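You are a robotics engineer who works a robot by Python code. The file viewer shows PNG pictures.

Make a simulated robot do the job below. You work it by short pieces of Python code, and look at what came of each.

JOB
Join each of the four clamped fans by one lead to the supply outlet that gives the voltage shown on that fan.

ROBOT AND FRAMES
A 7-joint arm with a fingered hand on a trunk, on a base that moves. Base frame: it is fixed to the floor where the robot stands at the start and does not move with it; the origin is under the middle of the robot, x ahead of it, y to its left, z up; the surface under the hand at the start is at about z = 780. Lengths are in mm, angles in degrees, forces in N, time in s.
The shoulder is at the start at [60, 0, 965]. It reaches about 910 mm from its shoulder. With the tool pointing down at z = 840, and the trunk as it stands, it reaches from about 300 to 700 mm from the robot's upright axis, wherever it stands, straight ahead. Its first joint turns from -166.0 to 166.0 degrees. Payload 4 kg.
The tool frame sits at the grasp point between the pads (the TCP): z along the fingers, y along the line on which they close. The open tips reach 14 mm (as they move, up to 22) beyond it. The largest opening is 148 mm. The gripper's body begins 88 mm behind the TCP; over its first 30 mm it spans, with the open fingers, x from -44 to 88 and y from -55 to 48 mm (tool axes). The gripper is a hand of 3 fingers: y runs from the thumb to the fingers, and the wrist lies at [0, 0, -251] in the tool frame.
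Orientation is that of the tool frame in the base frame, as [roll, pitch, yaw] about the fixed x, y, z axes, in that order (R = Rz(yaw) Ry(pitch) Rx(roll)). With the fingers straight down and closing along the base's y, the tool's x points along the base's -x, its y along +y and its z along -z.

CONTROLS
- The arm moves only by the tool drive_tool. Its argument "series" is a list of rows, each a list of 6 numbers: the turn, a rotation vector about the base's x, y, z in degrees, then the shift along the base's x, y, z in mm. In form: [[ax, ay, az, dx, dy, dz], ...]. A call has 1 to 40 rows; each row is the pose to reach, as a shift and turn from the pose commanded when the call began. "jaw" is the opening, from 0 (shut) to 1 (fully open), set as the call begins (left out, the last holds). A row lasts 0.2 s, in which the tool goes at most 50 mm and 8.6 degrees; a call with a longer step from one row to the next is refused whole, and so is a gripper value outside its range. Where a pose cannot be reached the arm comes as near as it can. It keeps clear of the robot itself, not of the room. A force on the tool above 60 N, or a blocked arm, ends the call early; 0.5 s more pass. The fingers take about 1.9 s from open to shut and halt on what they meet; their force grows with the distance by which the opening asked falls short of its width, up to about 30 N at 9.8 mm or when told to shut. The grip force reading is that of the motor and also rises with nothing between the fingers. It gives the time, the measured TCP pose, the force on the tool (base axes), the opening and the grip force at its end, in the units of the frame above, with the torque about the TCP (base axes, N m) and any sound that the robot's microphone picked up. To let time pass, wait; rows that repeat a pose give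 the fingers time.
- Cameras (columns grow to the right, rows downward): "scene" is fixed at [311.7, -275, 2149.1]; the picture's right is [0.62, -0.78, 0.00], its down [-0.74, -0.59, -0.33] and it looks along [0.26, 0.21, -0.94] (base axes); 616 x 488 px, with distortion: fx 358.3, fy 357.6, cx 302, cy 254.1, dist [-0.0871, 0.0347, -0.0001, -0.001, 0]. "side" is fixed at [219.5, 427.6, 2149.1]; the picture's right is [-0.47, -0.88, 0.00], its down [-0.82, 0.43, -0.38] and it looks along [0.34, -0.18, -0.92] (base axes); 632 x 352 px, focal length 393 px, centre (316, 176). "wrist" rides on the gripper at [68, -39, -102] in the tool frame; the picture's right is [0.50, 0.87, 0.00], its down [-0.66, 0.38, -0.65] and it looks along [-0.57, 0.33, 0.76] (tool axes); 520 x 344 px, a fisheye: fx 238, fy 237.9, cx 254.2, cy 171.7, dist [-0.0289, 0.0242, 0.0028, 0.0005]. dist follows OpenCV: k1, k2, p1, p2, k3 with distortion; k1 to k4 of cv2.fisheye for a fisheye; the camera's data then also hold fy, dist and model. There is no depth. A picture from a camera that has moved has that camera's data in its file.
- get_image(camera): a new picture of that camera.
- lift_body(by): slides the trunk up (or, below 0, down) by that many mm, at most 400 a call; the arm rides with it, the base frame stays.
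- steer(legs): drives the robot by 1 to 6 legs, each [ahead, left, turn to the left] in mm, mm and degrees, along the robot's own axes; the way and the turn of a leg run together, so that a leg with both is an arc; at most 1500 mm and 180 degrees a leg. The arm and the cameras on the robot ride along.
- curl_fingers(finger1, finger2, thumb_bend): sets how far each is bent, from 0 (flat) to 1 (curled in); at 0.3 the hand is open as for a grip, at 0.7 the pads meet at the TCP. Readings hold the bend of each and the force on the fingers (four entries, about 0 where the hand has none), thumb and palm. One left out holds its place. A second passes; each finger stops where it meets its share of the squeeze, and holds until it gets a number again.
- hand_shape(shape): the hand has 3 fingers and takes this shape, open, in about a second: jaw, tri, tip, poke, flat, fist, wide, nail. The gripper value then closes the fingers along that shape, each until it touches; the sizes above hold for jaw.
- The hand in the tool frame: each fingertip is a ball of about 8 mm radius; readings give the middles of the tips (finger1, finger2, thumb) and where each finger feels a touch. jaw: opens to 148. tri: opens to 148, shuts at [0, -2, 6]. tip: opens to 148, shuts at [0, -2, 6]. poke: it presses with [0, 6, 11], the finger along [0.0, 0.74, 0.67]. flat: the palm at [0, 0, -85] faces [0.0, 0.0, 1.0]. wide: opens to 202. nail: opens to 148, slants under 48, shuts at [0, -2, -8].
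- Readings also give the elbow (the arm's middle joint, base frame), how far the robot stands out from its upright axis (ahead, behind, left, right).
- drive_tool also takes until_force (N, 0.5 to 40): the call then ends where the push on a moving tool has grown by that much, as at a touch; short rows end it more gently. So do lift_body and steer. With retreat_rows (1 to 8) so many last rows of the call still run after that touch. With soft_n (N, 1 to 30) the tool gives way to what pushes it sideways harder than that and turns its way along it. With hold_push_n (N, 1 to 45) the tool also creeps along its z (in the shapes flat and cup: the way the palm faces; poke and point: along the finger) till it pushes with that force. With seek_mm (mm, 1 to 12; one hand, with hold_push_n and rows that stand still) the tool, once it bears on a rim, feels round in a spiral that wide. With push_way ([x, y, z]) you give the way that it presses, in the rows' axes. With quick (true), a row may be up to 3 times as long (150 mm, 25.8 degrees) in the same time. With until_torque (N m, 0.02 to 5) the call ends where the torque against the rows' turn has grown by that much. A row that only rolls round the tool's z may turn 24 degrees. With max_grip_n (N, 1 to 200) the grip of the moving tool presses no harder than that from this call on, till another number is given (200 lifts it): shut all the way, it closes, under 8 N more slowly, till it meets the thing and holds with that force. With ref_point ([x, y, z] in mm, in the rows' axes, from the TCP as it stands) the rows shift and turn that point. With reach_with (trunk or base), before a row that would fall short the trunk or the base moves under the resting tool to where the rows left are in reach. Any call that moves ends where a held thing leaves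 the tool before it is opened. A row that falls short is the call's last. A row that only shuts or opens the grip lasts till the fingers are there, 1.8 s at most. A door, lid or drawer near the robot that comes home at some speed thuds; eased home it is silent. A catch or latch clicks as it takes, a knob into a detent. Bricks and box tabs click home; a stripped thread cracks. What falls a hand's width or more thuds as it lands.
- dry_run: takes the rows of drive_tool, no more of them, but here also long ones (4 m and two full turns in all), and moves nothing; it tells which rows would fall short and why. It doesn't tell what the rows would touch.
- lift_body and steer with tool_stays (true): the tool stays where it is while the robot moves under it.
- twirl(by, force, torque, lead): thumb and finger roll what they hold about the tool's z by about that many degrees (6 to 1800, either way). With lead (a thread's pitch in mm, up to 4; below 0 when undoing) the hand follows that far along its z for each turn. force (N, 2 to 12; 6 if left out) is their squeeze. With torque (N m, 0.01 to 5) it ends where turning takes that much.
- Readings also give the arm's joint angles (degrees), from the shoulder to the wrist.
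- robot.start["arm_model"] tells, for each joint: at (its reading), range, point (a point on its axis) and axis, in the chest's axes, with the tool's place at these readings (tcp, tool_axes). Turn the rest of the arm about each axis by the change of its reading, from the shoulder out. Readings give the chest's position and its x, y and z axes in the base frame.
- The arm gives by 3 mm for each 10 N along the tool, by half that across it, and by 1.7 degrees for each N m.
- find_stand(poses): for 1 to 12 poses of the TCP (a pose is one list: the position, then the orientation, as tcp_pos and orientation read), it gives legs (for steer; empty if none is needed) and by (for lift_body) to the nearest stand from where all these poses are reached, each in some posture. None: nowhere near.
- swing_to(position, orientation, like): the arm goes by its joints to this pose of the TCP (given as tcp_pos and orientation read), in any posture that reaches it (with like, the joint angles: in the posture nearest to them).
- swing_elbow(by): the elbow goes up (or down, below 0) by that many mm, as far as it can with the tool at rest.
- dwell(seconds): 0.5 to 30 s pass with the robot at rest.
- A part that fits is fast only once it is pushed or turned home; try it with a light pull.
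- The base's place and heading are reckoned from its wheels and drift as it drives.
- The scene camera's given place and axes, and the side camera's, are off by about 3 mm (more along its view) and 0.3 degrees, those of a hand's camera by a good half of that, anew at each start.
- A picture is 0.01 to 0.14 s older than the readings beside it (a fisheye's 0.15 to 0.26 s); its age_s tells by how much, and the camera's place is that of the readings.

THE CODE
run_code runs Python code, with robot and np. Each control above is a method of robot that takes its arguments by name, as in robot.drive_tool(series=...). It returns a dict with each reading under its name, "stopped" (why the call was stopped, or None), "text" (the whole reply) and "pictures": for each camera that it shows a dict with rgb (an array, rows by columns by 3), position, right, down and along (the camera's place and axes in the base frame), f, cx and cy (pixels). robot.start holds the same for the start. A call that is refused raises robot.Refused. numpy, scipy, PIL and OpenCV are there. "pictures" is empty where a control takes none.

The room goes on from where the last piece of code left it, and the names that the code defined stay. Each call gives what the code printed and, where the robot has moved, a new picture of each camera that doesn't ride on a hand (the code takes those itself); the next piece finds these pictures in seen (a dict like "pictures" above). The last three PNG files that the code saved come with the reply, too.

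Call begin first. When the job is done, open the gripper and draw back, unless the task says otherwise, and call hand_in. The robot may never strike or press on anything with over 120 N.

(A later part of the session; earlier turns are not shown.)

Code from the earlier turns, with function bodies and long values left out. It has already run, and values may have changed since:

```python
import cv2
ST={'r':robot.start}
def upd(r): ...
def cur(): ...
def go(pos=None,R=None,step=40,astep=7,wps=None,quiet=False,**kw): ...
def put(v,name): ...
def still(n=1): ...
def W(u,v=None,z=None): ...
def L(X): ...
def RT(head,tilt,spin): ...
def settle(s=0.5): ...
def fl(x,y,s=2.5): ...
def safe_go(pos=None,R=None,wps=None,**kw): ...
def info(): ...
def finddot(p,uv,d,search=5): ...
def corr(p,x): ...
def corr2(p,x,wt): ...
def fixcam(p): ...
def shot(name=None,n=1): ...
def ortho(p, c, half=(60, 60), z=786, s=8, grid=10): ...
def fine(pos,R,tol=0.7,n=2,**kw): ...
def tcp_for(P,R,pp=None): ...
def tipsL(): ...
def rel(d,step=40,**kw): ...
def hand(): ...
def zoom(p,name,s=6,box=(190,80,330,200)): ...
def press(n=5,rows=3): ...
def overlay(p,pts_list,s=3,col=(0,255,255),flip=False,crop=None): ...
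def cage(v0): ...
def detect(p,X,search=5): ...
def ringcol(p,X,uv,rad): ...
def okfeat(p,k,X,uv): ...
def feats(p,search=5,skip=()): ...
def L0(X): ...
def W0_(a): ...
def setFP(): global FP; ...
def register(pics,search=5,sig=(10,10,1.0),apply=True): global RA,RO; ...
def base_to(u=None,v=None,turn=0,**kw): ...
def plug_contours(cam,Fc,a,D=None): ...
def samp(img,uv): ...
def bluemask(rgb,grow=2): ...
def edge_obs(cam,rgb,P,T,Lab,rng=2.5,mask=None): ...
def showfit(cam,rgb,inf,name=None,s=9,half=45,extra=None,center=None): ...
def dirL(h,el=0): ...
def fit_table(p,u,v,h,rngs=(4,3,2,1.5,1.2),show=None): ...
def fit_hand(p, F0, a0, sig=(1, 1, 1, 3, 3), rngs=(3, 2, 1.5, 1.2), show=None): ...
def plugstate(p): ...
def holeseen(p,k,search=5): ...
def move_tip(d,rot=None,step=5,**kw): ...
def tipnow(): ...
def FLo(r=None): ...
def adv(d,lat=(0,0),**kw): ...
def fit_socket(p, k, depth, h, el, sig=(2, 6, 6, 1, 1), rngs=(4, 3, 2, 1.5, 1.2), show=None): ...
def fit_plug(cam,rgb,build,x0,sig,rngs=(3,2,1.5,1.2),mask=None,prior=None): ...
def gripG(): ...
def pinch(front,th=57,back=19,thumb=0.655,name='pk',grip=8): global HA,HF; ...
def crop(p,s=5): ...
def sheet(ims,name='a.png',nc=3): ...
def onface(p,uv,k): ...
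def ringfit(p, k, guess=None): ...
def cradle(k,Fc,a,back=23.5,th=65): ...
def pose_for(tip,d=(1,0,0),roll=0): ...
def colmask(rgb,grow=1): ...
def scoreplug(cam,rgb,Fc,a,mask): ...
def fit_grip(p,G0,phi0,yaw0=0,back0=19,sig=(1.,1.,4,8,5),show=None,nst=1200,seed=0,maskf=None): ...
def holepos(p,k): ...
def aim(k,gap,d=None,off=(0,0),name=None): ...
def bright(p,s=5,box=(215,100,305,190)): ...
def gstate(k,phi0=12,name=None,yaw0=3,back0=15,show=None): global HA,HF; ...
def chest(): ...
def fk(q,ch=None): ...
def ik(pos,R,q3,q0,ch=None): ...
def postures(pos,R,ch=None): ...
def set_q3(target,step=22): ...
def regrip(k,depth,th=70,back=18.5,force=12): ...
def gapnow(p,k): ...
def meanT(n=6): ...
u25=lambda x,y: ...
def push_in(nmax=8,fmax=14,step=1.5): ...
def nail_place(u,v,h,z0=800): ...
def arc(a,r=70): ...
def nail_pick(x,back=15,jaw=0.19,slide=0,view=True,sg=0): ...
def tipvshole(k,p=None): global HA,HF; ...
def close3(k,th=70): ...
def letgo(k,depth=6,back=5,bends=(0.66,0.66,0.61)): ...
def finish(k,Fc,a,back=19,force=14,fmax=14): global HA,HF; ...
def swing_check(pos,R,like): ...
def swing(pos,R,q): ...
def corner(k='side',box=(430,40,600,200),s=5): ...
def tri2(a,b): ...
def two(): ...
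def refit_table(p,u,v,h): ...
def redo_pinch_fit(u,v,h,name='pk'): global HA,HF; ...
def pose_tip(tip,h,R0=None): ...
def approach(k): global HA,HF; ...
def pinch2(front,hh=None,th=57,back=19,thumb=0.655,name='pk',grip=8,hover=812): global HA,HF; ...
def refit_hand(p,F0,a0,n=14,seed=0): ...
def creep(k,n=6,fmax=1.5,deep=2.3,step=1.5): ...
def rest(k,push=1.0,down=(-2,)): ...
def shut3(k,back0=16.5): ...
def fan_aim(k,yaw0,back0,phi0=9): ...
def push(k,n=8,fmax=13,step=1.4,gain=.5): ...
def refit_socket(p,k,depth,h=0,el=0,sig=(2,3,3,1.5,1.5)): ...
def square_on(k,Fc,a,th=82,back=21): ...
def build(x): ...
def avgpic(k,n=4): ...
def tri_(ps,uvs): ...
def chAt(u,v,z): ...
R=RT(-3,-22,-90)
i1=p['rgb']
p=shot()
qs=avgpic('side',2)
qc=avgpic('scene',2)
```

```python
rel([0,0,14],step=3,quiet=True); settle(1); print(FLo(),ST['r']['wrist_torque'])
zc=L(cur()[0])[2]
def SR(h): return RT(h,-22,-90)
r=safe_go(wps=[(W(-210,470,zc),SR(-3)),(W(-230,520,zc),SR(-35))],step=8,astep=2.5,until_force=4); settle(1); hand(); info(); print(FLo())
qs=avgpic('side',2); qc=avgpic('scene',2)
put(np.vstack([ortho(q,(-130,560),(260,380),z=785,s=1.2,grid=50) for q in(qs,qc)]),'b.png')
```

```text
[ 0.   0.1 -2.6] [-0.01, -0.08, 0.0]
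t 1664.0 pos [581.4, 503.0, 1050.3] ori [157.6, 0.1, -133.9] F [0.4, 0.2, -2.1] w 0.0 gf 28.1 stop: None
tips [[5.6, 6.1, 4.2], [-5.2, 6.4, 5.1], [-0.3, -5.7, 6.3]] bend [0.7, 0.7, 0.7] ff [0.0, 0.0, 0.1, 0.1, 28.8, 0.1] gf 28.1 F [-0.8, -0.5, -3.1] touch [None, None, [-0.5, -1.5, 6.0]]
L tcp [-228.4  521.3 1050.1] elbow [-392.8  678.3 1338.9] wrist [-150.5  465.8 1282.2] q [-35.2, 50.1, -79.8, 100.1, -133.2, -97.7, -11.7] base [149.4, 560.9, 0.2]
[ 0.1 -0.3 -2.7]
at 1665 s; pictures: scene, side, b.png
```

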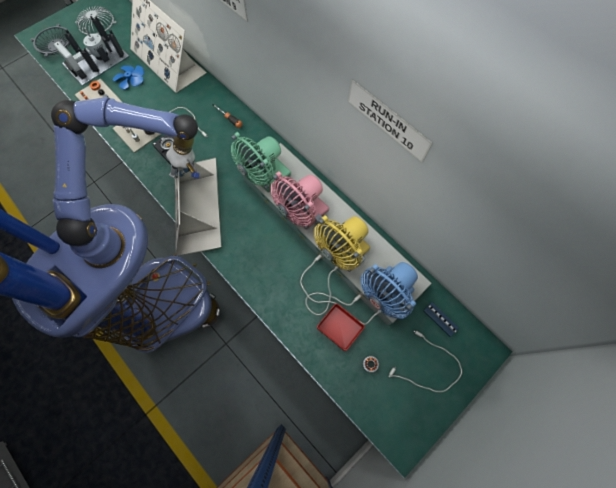

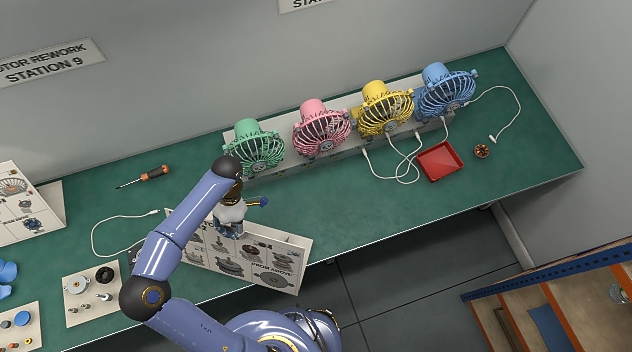

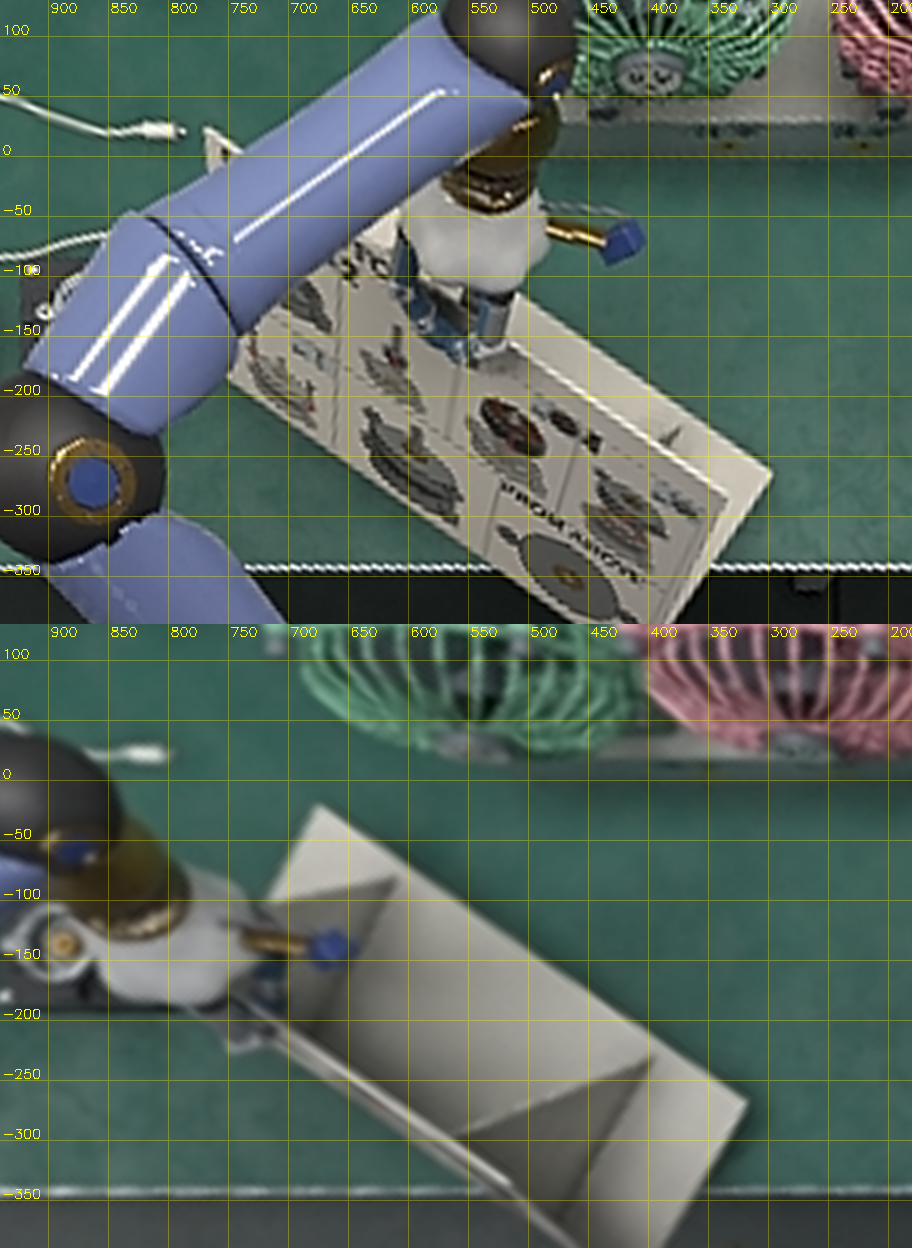

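```python
r=safe_go(wps=[(W(-210,570,zc),SR(-65)),(W(-175,605,zc),SR(-88)),(W(-90,612,zc),SR(-90))],step=8,astep=2.5,until_force=4); settle(1); hand(); info(); print(FLo())
qs=avgpic('side',2); qc=avgpic('scene',2)
put(np.vstack([ortho(q,(-70,620),(290,380),z=785,s=1.1,grid=50) for q in(qs,qc)]),'b.png')
p=shot(); put(cv2.resize(p['rgb'],None,fx=2,fy=2,interpolation=cv2.INTER_CUBIC),'a.png')
```

```text
t 1673.4 pos [731.9, 570.2, 1052.2] ori [158.4, -0.1, 171.3] F [0.1, 0.1, -3.1] w 0.0 gf 27.9 stop: None
tips [[5.6, 6.1, 4.2], [-5.2, 6.4, 5.1], [-0.3, -5.7, 6.3]] bend [0.7, 0.7, 0.7] ff [0.0, 0.0, 0.1, 0.1, 28.7, 0.1] gf 27.8 F [-0.2, 0.8, -2.4] touch [None, None, [-0.1, -2.1, 5.7]]
L tcp [ -90.8  610.9 1052.3] elbow [-365.   694.8 1297.8] wrist [ -91.   518.5 1285.7] q [-33.9, 59.6, -81.5, 85.2, -104.1, -98.6, 52.0] base [149.4, 560.9, 0.2]
[-0.  -0.2 -3. ]
at 1674 s; pictures: scene, side, b.png, a.png
```

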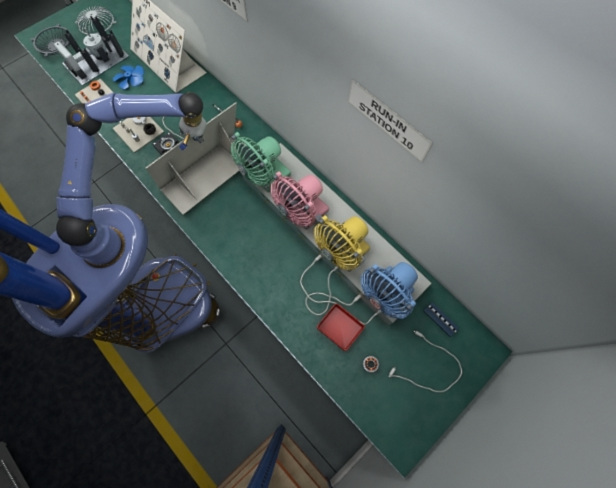

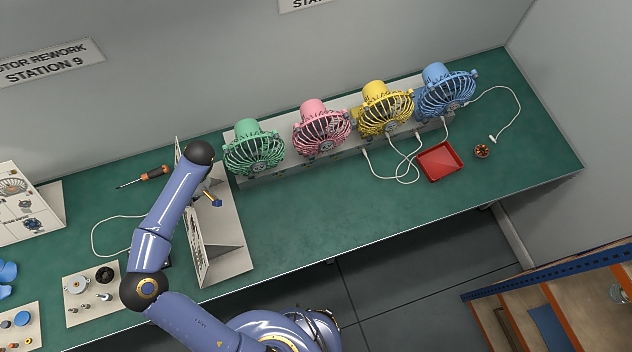

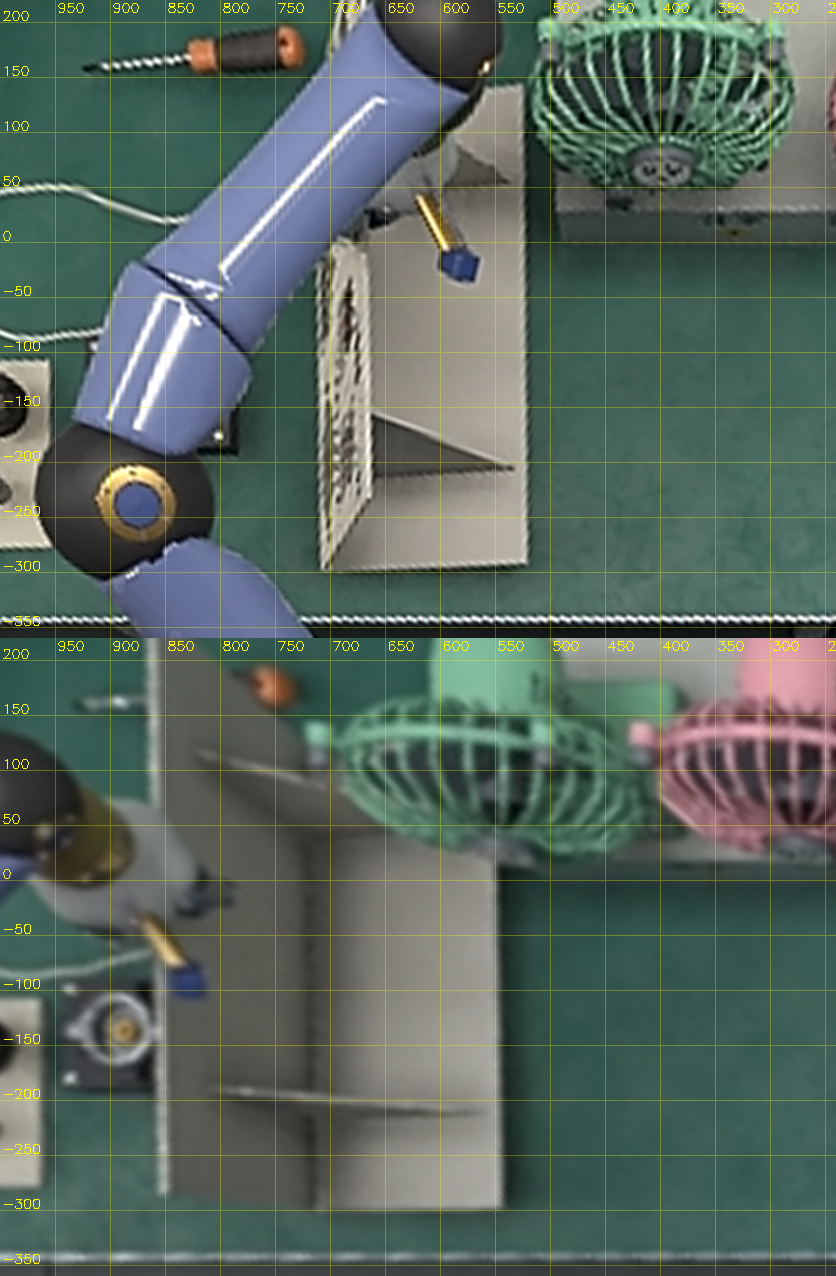

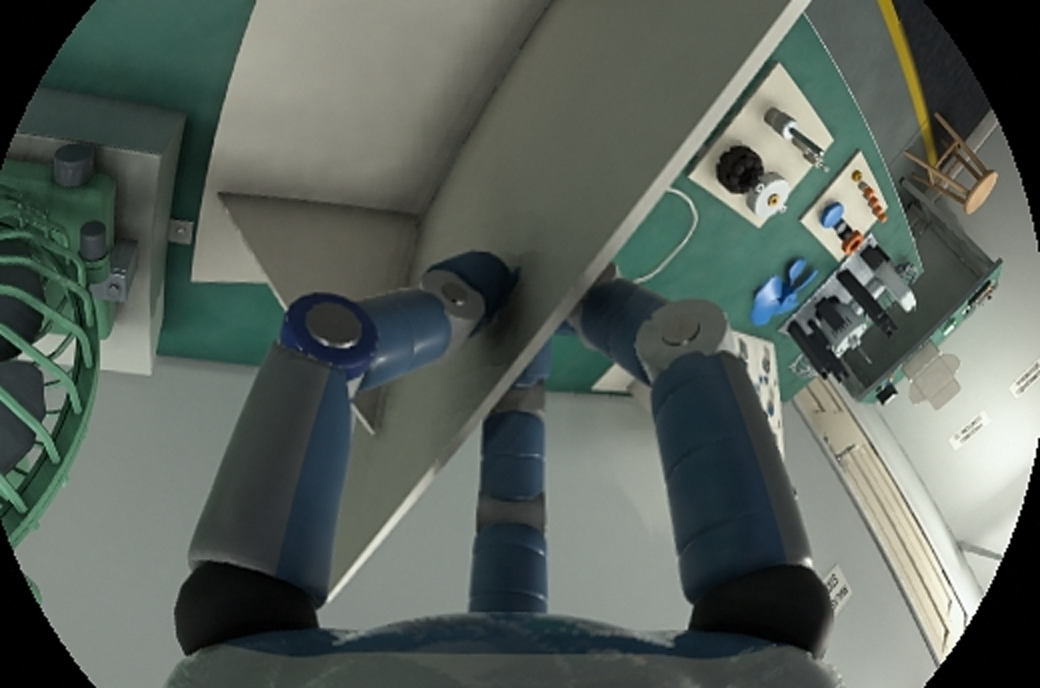

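```python
go(W(-90,633,zc),SR(-90),step=4,quiet=True,until_force=4)
for z,v in[(1040,632),(1033,626),(1028,619),(1025,615)]:
    r=go(W(-90,v,z),SR(-90),step=2,quiet=True,until_force=5); settle(); print(L(cur()[0]),FLo(),ST['r']['wrist_torque'],r['stopped'])
    if FLo()[2]>0.3: break
```

```text
[ -88.1  631.7 1044.5] [-0.1 -1.1  0.3] [-0.03, 0.02, 0.0] stopped in row 7: the force on the tool changed by as much as was asked; the commanded pose now lies on the row's line, as far along as the tool got
[ -88.3  631.9 1042.4] [ 0.4 -1.7  1.4] [0.0, 0.03, -0.04] stopped in row 4: the force on the tool changed by as much as was asked; the commanded pose now lies on the row's line, as far along as the tool got
at 1680 s; pictures: scene, side
```

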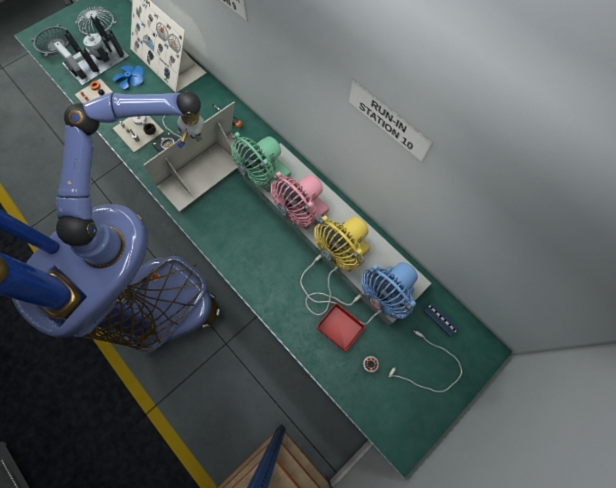

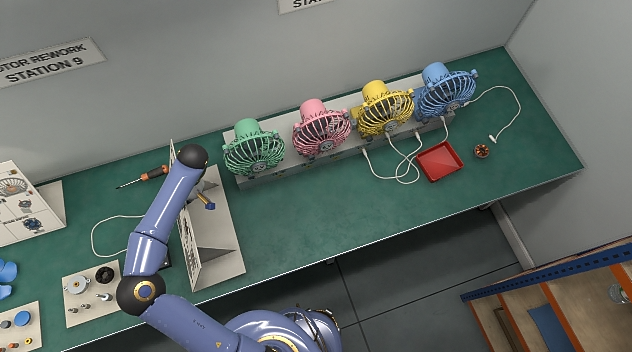

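```python
P0=L(cur()[0]); rad=np.hypot(136,245); th0=np.degrees(np.arccos((P0[2]+1.5-780)/rad)); Ev=P0[1]+rad*np.sin(np.radians(th0)); print(th0,Ev)
for i,th in enumerate(np.linspace(th0,29,5)[1:]):
    P=W(-90,Ev-rad*np.sin(np.radians(th)),780+rad*np.cos(np.radians(th)))
    r=go(P,RT(-90,-22-1.5*(i+1),-90),step=2.5,quiet=True,until_force=5); settle(); print(L(cur()[0]),FLo(),ST['r']['wrist_torque'],r['stopped'] is not None)
p=shot(); put(cv2.resize(p['rgb'],None,fx=2,fy=2,interpolation=cv2.INTER_CUBIC),'a.png')
```

```text
19.64843725233453 726.1287975381283
[ -90.2  622.6 1039.1] [ 1.2 -0.5 -0.3] [0.01, -0.01, 0.02] False
[ -91.1  611.  1036.1] [ 0.1 -0.  -2.4] [0.0, 0.02, 0.0] False
[ -88.5  597.8 1029.6] [ 1.8 -2.   1.8] [0.02, -0.01, -0.03] False
[ -92.7  592.5 1026.3] [ 0.4 -0.2 -1.7] [0.04, 0.01, 0.0] False
at 1688 s; pictures: scene, side, a.png
```

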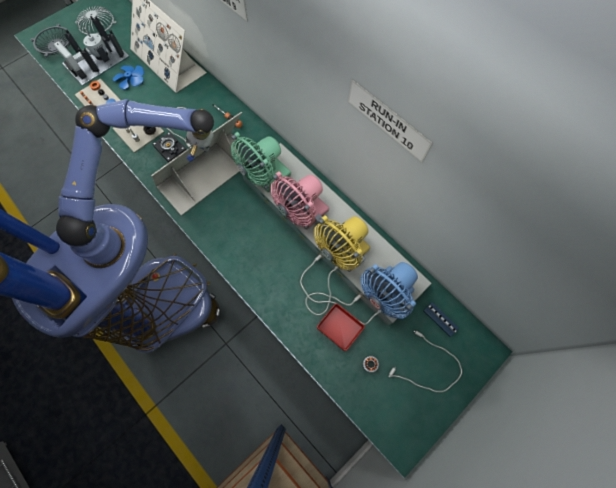

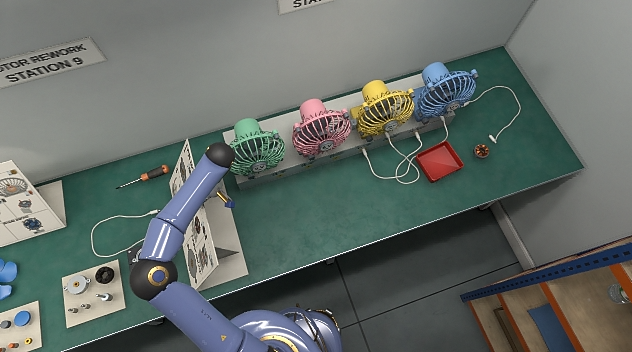

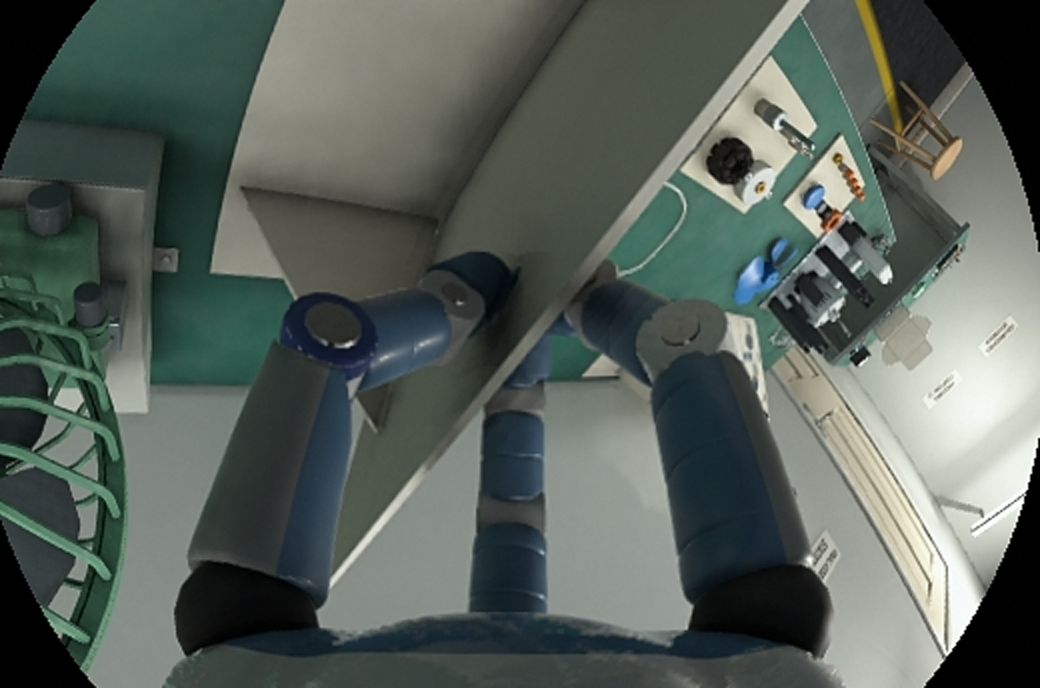

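```python
rel([0,0,-2],step=1,quiet=True,until_force=3); settle(); print(FLo())
upd(robot.drive_tool(series=still(3),jaw=0,max_grip_n=6)); upd(robot.drive_tool(series=still(6),jaw=0.3)); settle(); hand(); print(FLo())
SIGNP=(L(cur()[0]).copy(),cur()[1].copy()); print(SIGNP[0])
rel([0,-22,50],step=6,quiet=True,until_force=2); rel([0,0,70],step=15,quiet=True); 
safe_go(W(-120,640,1200),RT(-90,0,-90),step=20,astep=5); settle(); info()
qs=avgpic('side',2); qc=avgpic('scene',2)
put(np.vstack([ortho(q,(-70,720),(290,380),z=782,s=1.1,grid=50) for q in(qs,qc)]),'b.png')
```

```text
[ 0.1  0.1 -1.4]
tips [[26.5, 15.0, 5.7], [-25.8, 14.7, 5.9], [0.5, -31.1, 6.7]] bend [0.58, 0.58, 0.58] ff [0.1, 0.0, 0.0, 0.0, 0.0, 0.1] gf 0.2 F [-0.2, 0.1, 0.4] touch None
[-0.1 -0.2 -0.2]
[ -92.3  592.1 1026.1]
t 1699.9 pos [708.1, 604.1, 1199.8] ori [179.6, -0.3, 171.3] F [-0.6, -0.4, -0.1] w 44.0 gf 0.0 stop: None
L tcp [-119.4  640.8 1199.9] elbow [-426.   694.4 1361.4] wrist [-118.5  638.2 1450.9] q [-43.7, 45.9, -83.3, 66.1, -132.9, -102.2, 74.6] base [149.4, 560.9, 0.2]
at 1700 s; pictures: scene, side, b.png
```

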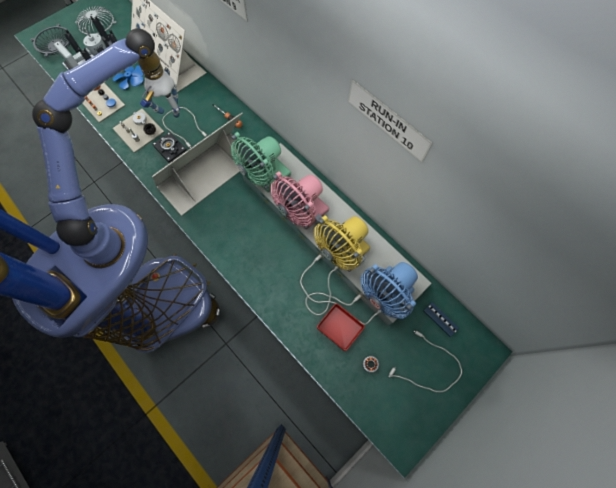

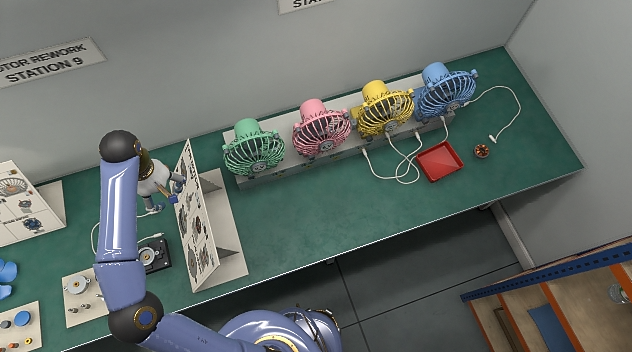

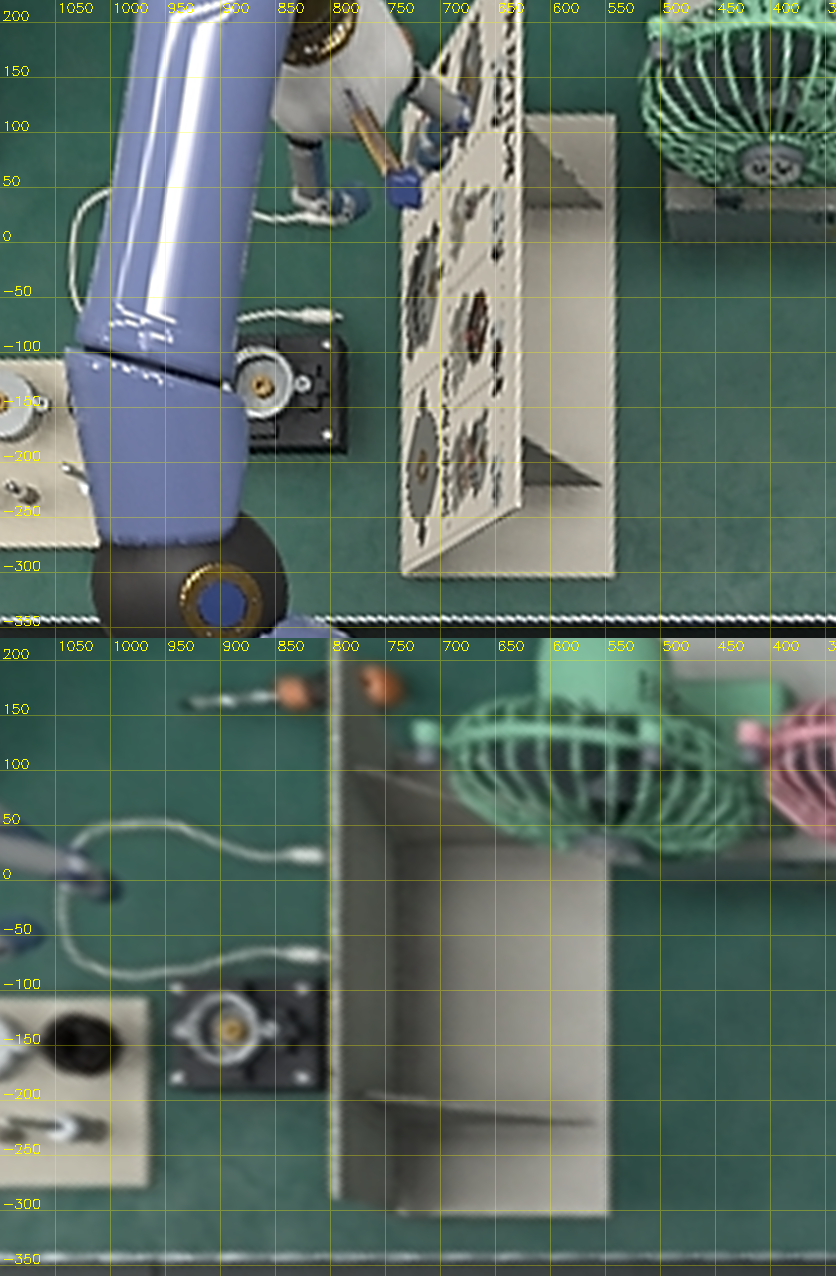

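```python
cp,cR=chest(); print(L(cp))
for bu,bv in[(-630,760),(-630,650)]:
    ch=chAt(bu,bv,cp[2]); print('== base',bu,bv)
    for nm,P,R in[('pick',(23,808,785),RT(-90,0,0)),('up',(10,850,1000),RT(-30,10,0)),('high',(-20,860,1430),RT(10,58,0)),('out',(-370,800,1430),RT(10,58,0))]:
        for q3 in(-70,-40):
            q,e=ik(W(P),R,q3,[0,50,q3,60,-130,-90,50],ch); print(nm,q3,np.round(q),round(e),'elbow',np.round(L(fk(q,ch)[2][3])))
```

```text
[-662.   510.6 1129.5]
== base -630 760
pick -70 [ -23.   89.  -70.   62. -101.  -73.  152.] 0 elbow [-269.  922. 1124.]
pick -40 [ -14.   75.  -40.   62. -133.  -57.  160.] 0 elbow [-256.  878. 1189.]
up -70 [ -37.   61.  -70.   76. -125.  -70.   99.] 0 elbow [-338.  962. 1283.]
up -40 [ -25.   47.  -40.   76. -154.  -59.  114.] 0 elbow [-339.  898. 1340.]
high -70 [ -71.   -1.  -70.   79. -181.  -43.   90.] 0 elbow [-536.  771. 1466.]
high -40 [ -40.   -0.  -40.   79. -179.  -43.   89.] 0 elbow [-536.  774. 1466.]
out -70 [ 124.    5.  -70.  -27.   13. -118.   81.] 175 elbow [-618.  748. 1464.]
out -40 [  -1.  -43.  -40.  104. -153.  -79.   42.] 176 elbow [-772.  709. 1395.]
== base -630 650
pick -70 [ -30.   90.  -70.   55. -102.  -74.  166.] 0 elbow [-289.  847. 1118.]
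pick -40 [ -22.   78.  -40.   55. -134.  -60.  174.] 0 elbow [-272.  813. 1173.]
up -70 [ -43.   65.  -70.   65. -125.  -75.  113.] 0 elbow [-353.  882. 1262.]
up -40 [ -33.   52.  -40.   65. -154.  -65.  126.] 0 elbow [-344.  831. 1314.]
high -70 [ -72.   12.  -70.   73. -174.  -45.   97.] 0 elbow [-525.  738. 1456.]
high -40 [ -51.    7.  -40.   73. -189.  -45.  106.] 0 elbow [-516.  708. 1460.]
out -70 [-164.  -10.  -70.   56. -250. -124.  148.] 161 elbow [-521.  688. 1463.]
out -40 [-175.  -40.  -40.   98. -273. -148.  180.] 99 elbow [-378.  698. 1405.]
at 1700 s; pictures: none, as the robot has not moved
```

```python
r=base_to(u=-635,v=790); info()
upd(robot.hand_shape(shape='nail')); upd(robot.drive_tool(series=still(5),jaw=0.19,max_grip_n=8))
safe_go(wps=[(W(-40,880,1100),RT(-40,0,0)),(W(15,830,900),RT(-90,0,0))],step=25,astep=7); settle(); info()
p=shot('D0',n=2); put(ortho(p,(-10,850),(110,130),z=786,s=4,grid=20),'b.png'); put(cv2.resize(p['rgb'],None,fx=2,fy=2,interpolation=cv2.INTER_CUBIC),'a.png')
```

```text
t 1702.5 pos [780.1, 871.9, 1199.2] ori [179.6, -0.2, 171.0] F [-0.2, -0.7, 0.6] w 44.0 gf 0.0 stop: None
base L [-632.7  794.1    0. ] -0.2
L tcp [ -89.6  916.3 1199.2] elbow [-395.1  973.5 1361.2] wrist [ -88.8  914.6 1450.2] q [-43.7, 45.9, -83.3, 66.1, -132.9, -102.2, 74.6] base [224.7, 835.3, -0.2]
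t 1710.7 pos [868.0, 769.8, 897.6] ori [-179.8, 0.1, 80.8] F [0.4, -1.2, 1.1] w 28.4 gf 0.1 stop: None
L tcp [ 12.9 829.1 898. ] elbow [-281.5  961.5 1187.8] wrist [  12.9  829.5 1149. ] q [-25.8, 78.1, -75.1, 67.8, -106.8, -81.2, 149.9] base [224.6, 834.9, -0.2]
at 1711 s; pictures: scene, side, b.png, a.png
```

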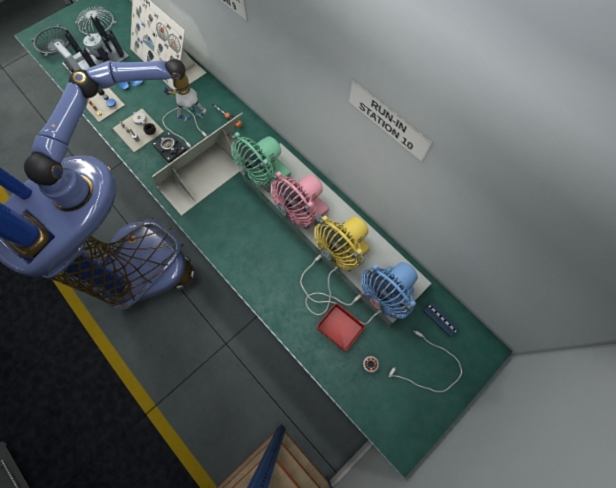

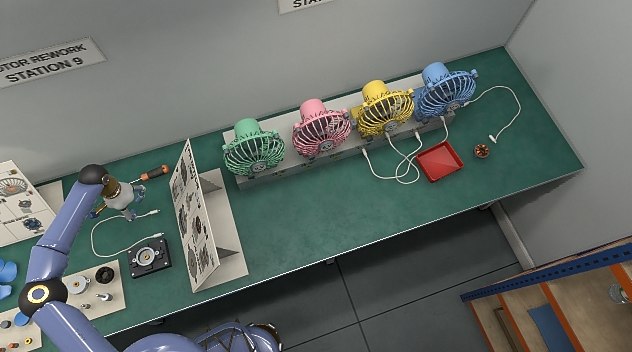

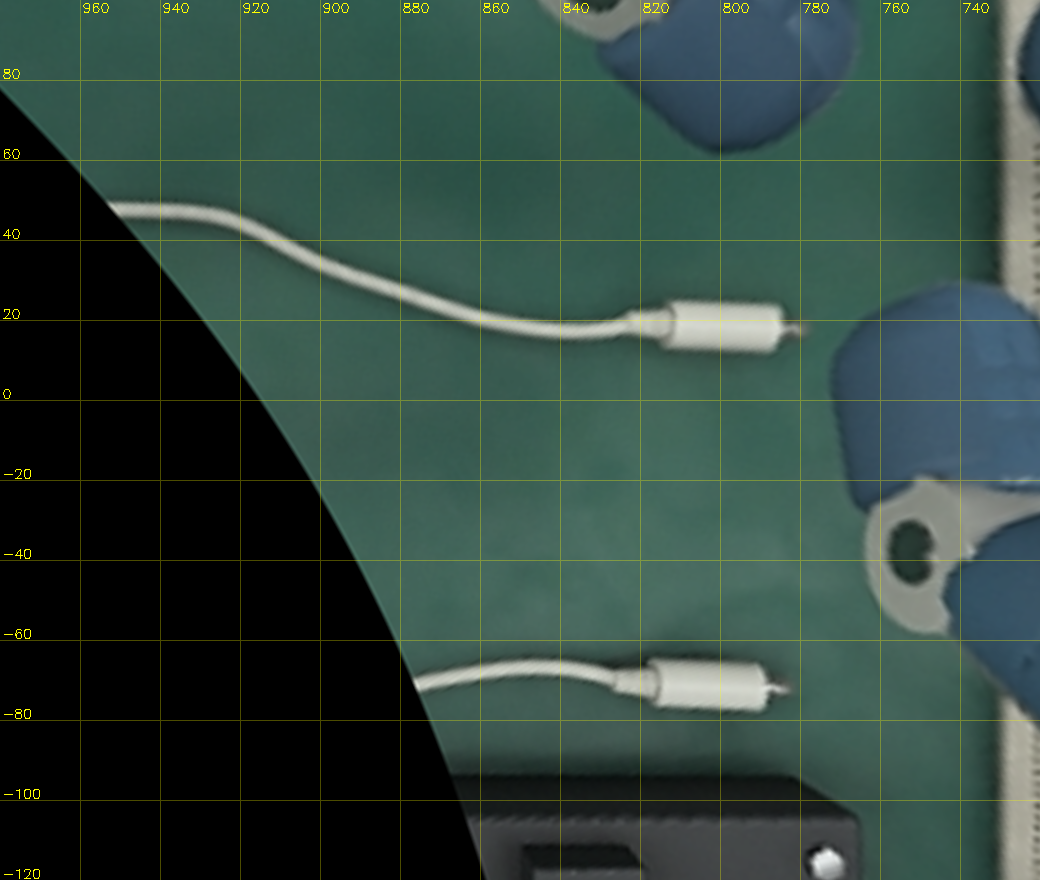

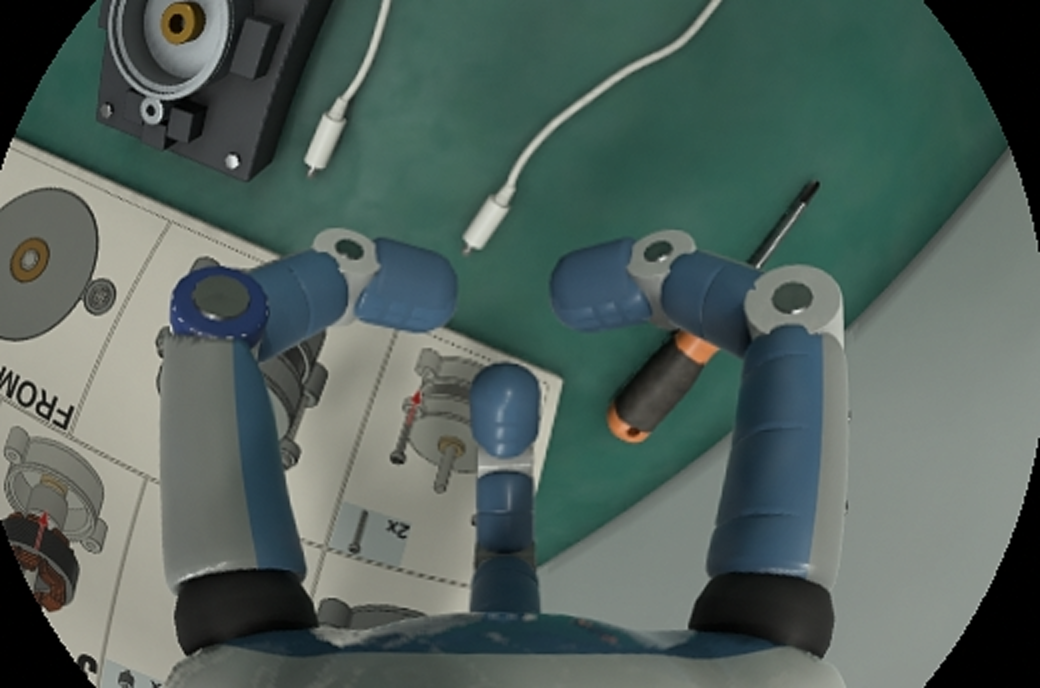

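```python
x,inf=refit_table(p,18,787,-91.5)
nail_pick(x,back=13); info()
```

```text
refit [ 18.2 787.6 -91.4] 67 0.25
table fit: front [17.9, 789.3, -92.2] 60 0.28
down True [ 24.3 804.2 779.3]
tips [[10.8, 6.5, -8.7], [-10.8, 6.8, -9.4], [-1.1, -16.0, -9.2]] bend [0.72, 0.72, 0.59] ff [3.2, 2.0, 0.1, 0.1, 7.1, 0.0] gf 5.3 F [-0.1, -0.1, 2.6] touch [[7.6, 2.0, -8.2], [-10.9, 1.3, -8.6], [-0.1, -12.0, -5.8]]
tips [[12.1, 6.0, -9.2], [-12.1, 6.5, -9.2], [0.6, -15.9, -8.4]] bend [0.72, 0.72, 0.59] ff [2.0, 1.8, 0.0, 0.0, 4.0, 0.1] gf 4.0 F [-0.8, 0.7, 0.0] touch [[8.6, 0.9, -8.2], [-11.1, 0.5, -7.8], [0.0, -10.4, -7.6]]
L tcp [ 23.2 805.9 802.4] elbow [-265.1  933.4 1131.1] wrist [  22.8  806.8 1053.4] q [-20.7, 85.7, -70.2, 63.4, -103.2, -74.2, 151.5] base [224.6, 834.9, -0.2]
at 1723 s; pictures: scene, side, a.png
```

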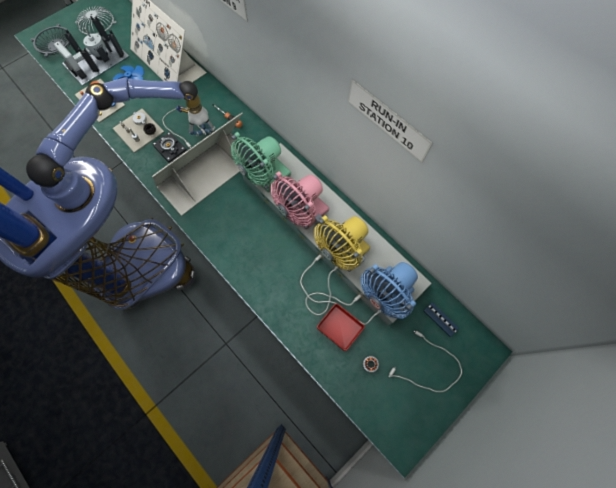

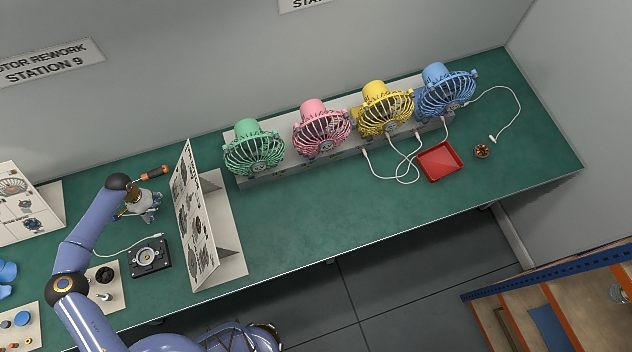

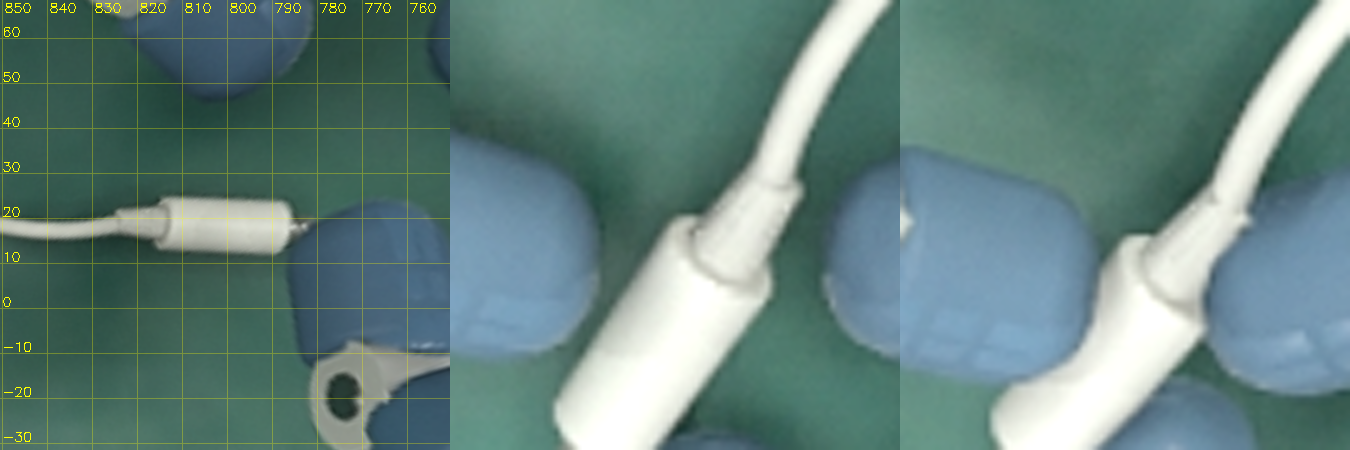

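```python
upd(robot.drive_tool(series=still(3),jaw=0,max_grip_n=7)); hand()
r=safe_go(wps=[(W(25,830,900),RT(-80,0,0)),(W(25,850,1050),RT(-30,5,0)),(W(20,850,1200),RT(0,25,0))],step=14,astep=4); settle(); hand(); info()
p=shot(); put(cv2.resize(p['rgb'],None,fx=2,fy=2,interpolation=cv2.INTER_CUBIC),'a.png')
```

```text
tips [[12.1, 7.7, -9.4], [-12.4, 5.7, -9.2], [-0.7, -15.6, -9.4]] bend [0.72, 0.72, 0.59] ff [3.0, 2.5, 0.1, 0.0, 5.2, 0.0] gf 5.5 F [-0.8, 0.0, 0.2] touch [[8.1, 1.9, -8.4], [-10.8, -0.7, -7.7], [-1.9, -9.8, -7.9]]
t 1731.0 pos [879.1, 787.4, 1199.2] ori [-179.8, 24.9, 171.1] F [-1.0, 0.8, -0.4] w 14.5 gf 4.3 stop: None
tips [[12.1, 7.7, -9.4], [-12.4, 5.7, -9.2], [-0.7, -15.6, -9.4]] bend [0.72, 0.72, 0.59] ff [2.8, 2.3, 0.1, 0.0, 4.8, 0.0] gf 4.9 F [0.0, 0.2, -0.2] touch [[8.0, 0.9, -7.8], [-11.2, 0.5, -8.0], [-1.1, -10.1, -7.3]]
L tcp [  21.9  848.2 1201. ] elbow [-382.2  955.  1352.1] wrist [ -83.8  849.  1428.7] q [-38.3, 46.1, -84.5, 70.6, -123.0, -76.8, 64.8] base [224.6, 834.9, -0.2]
at 1732 s; pictures: scene, side, a.png
```

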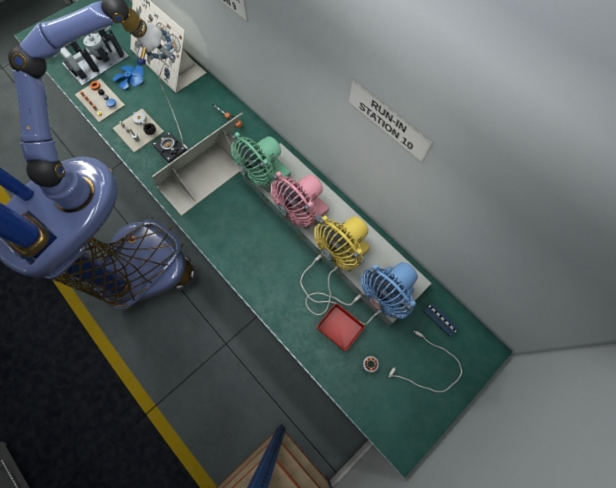

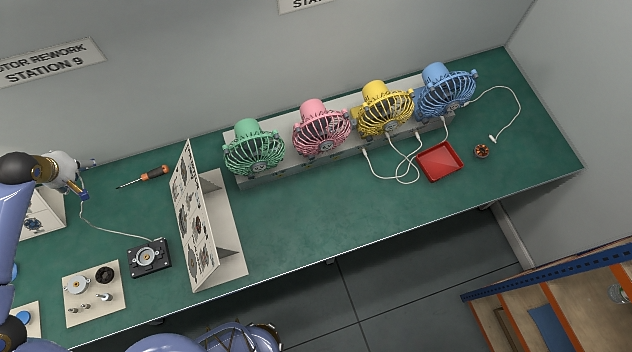

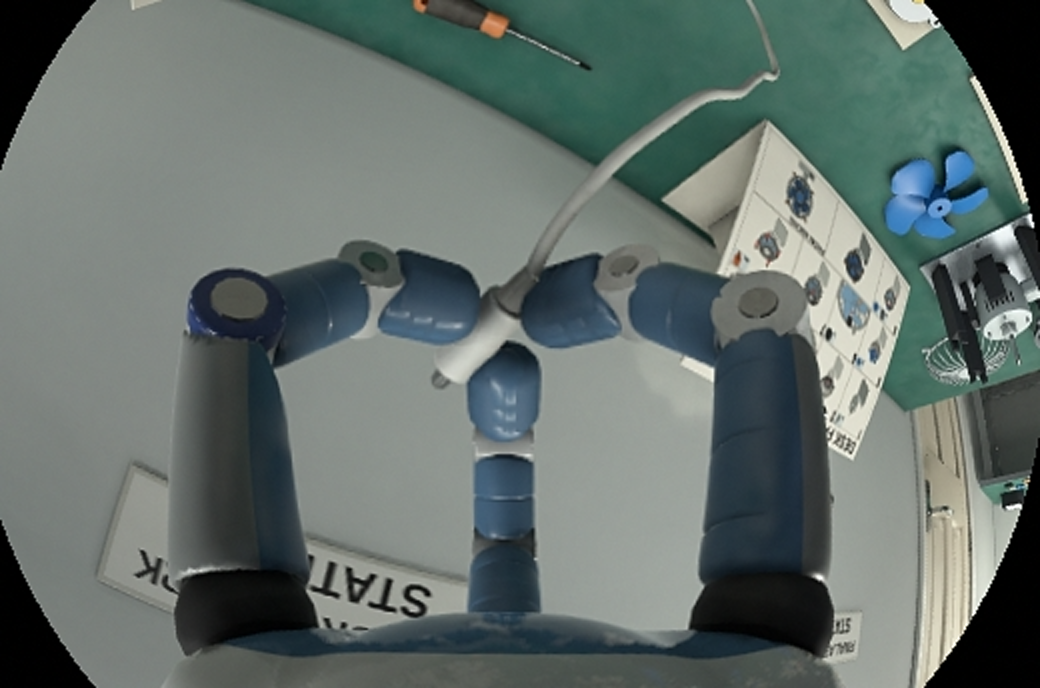

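```python
r=safe_go(wps=[(W(15,850,1320),RT(0,42,0)),(W(10,850,1440),RT(0,55,0))],step=9,astep=3); settle(1); hand(); info()
p=shot(); put(cv2.resize(p['rgb'],None,fx=2,fy=2,interpolation=cv2.INTER_CUBIC),'a.png')
qs=avgpic('side',1); qc=avgpic('scene',1)
put(np.hstack([cv2.resize(qs['rgb'][120:330,0:260],None,fx=3.5,fy=3.5,interpolation=cv2.INTER_CUBIC),cv2.resize(qc['rgb'][0:210,60:260],None,fx=3.5,fy=3.5,interpolation=cv2.INTER_CUBIC)]),'b.png')
```

```text
t 1738.0 pos [868.2, 792.3, 1439.0] ori [-179.8, 55.1, 171.4] F [0.0, 0.0, -0.1] w 13.9 gf 5.0 stop: None
tips [[12.1, 7.7, -9.4], [-12.4, 7.1, -8.4], [-0.7, -15.6, -9.4]] bend [0.72, 0.72, 0.59] ff [3.1, 2.6, 0.0, 0.1, 5.2, 0.0] gf 5.1 F [0.3, -0.1, -1.0] touch [[9.5, 1.9, -7.4], [-11.3, 1.6, -8.2], [-1.4, -9.8, -8.3]]
L tcp [   9.8  851.  1438.8] elbow [-454.3  939.5 1404.3] wrist [-196.1  850.7 1582.4] q [-51.3, 33.0, -101.2, 63.6, -121.7, -66.6, 67.1] base [224.6, 834.9, -0.2]
at 1740 s; pictures: scene, side, a.png, b.png
```

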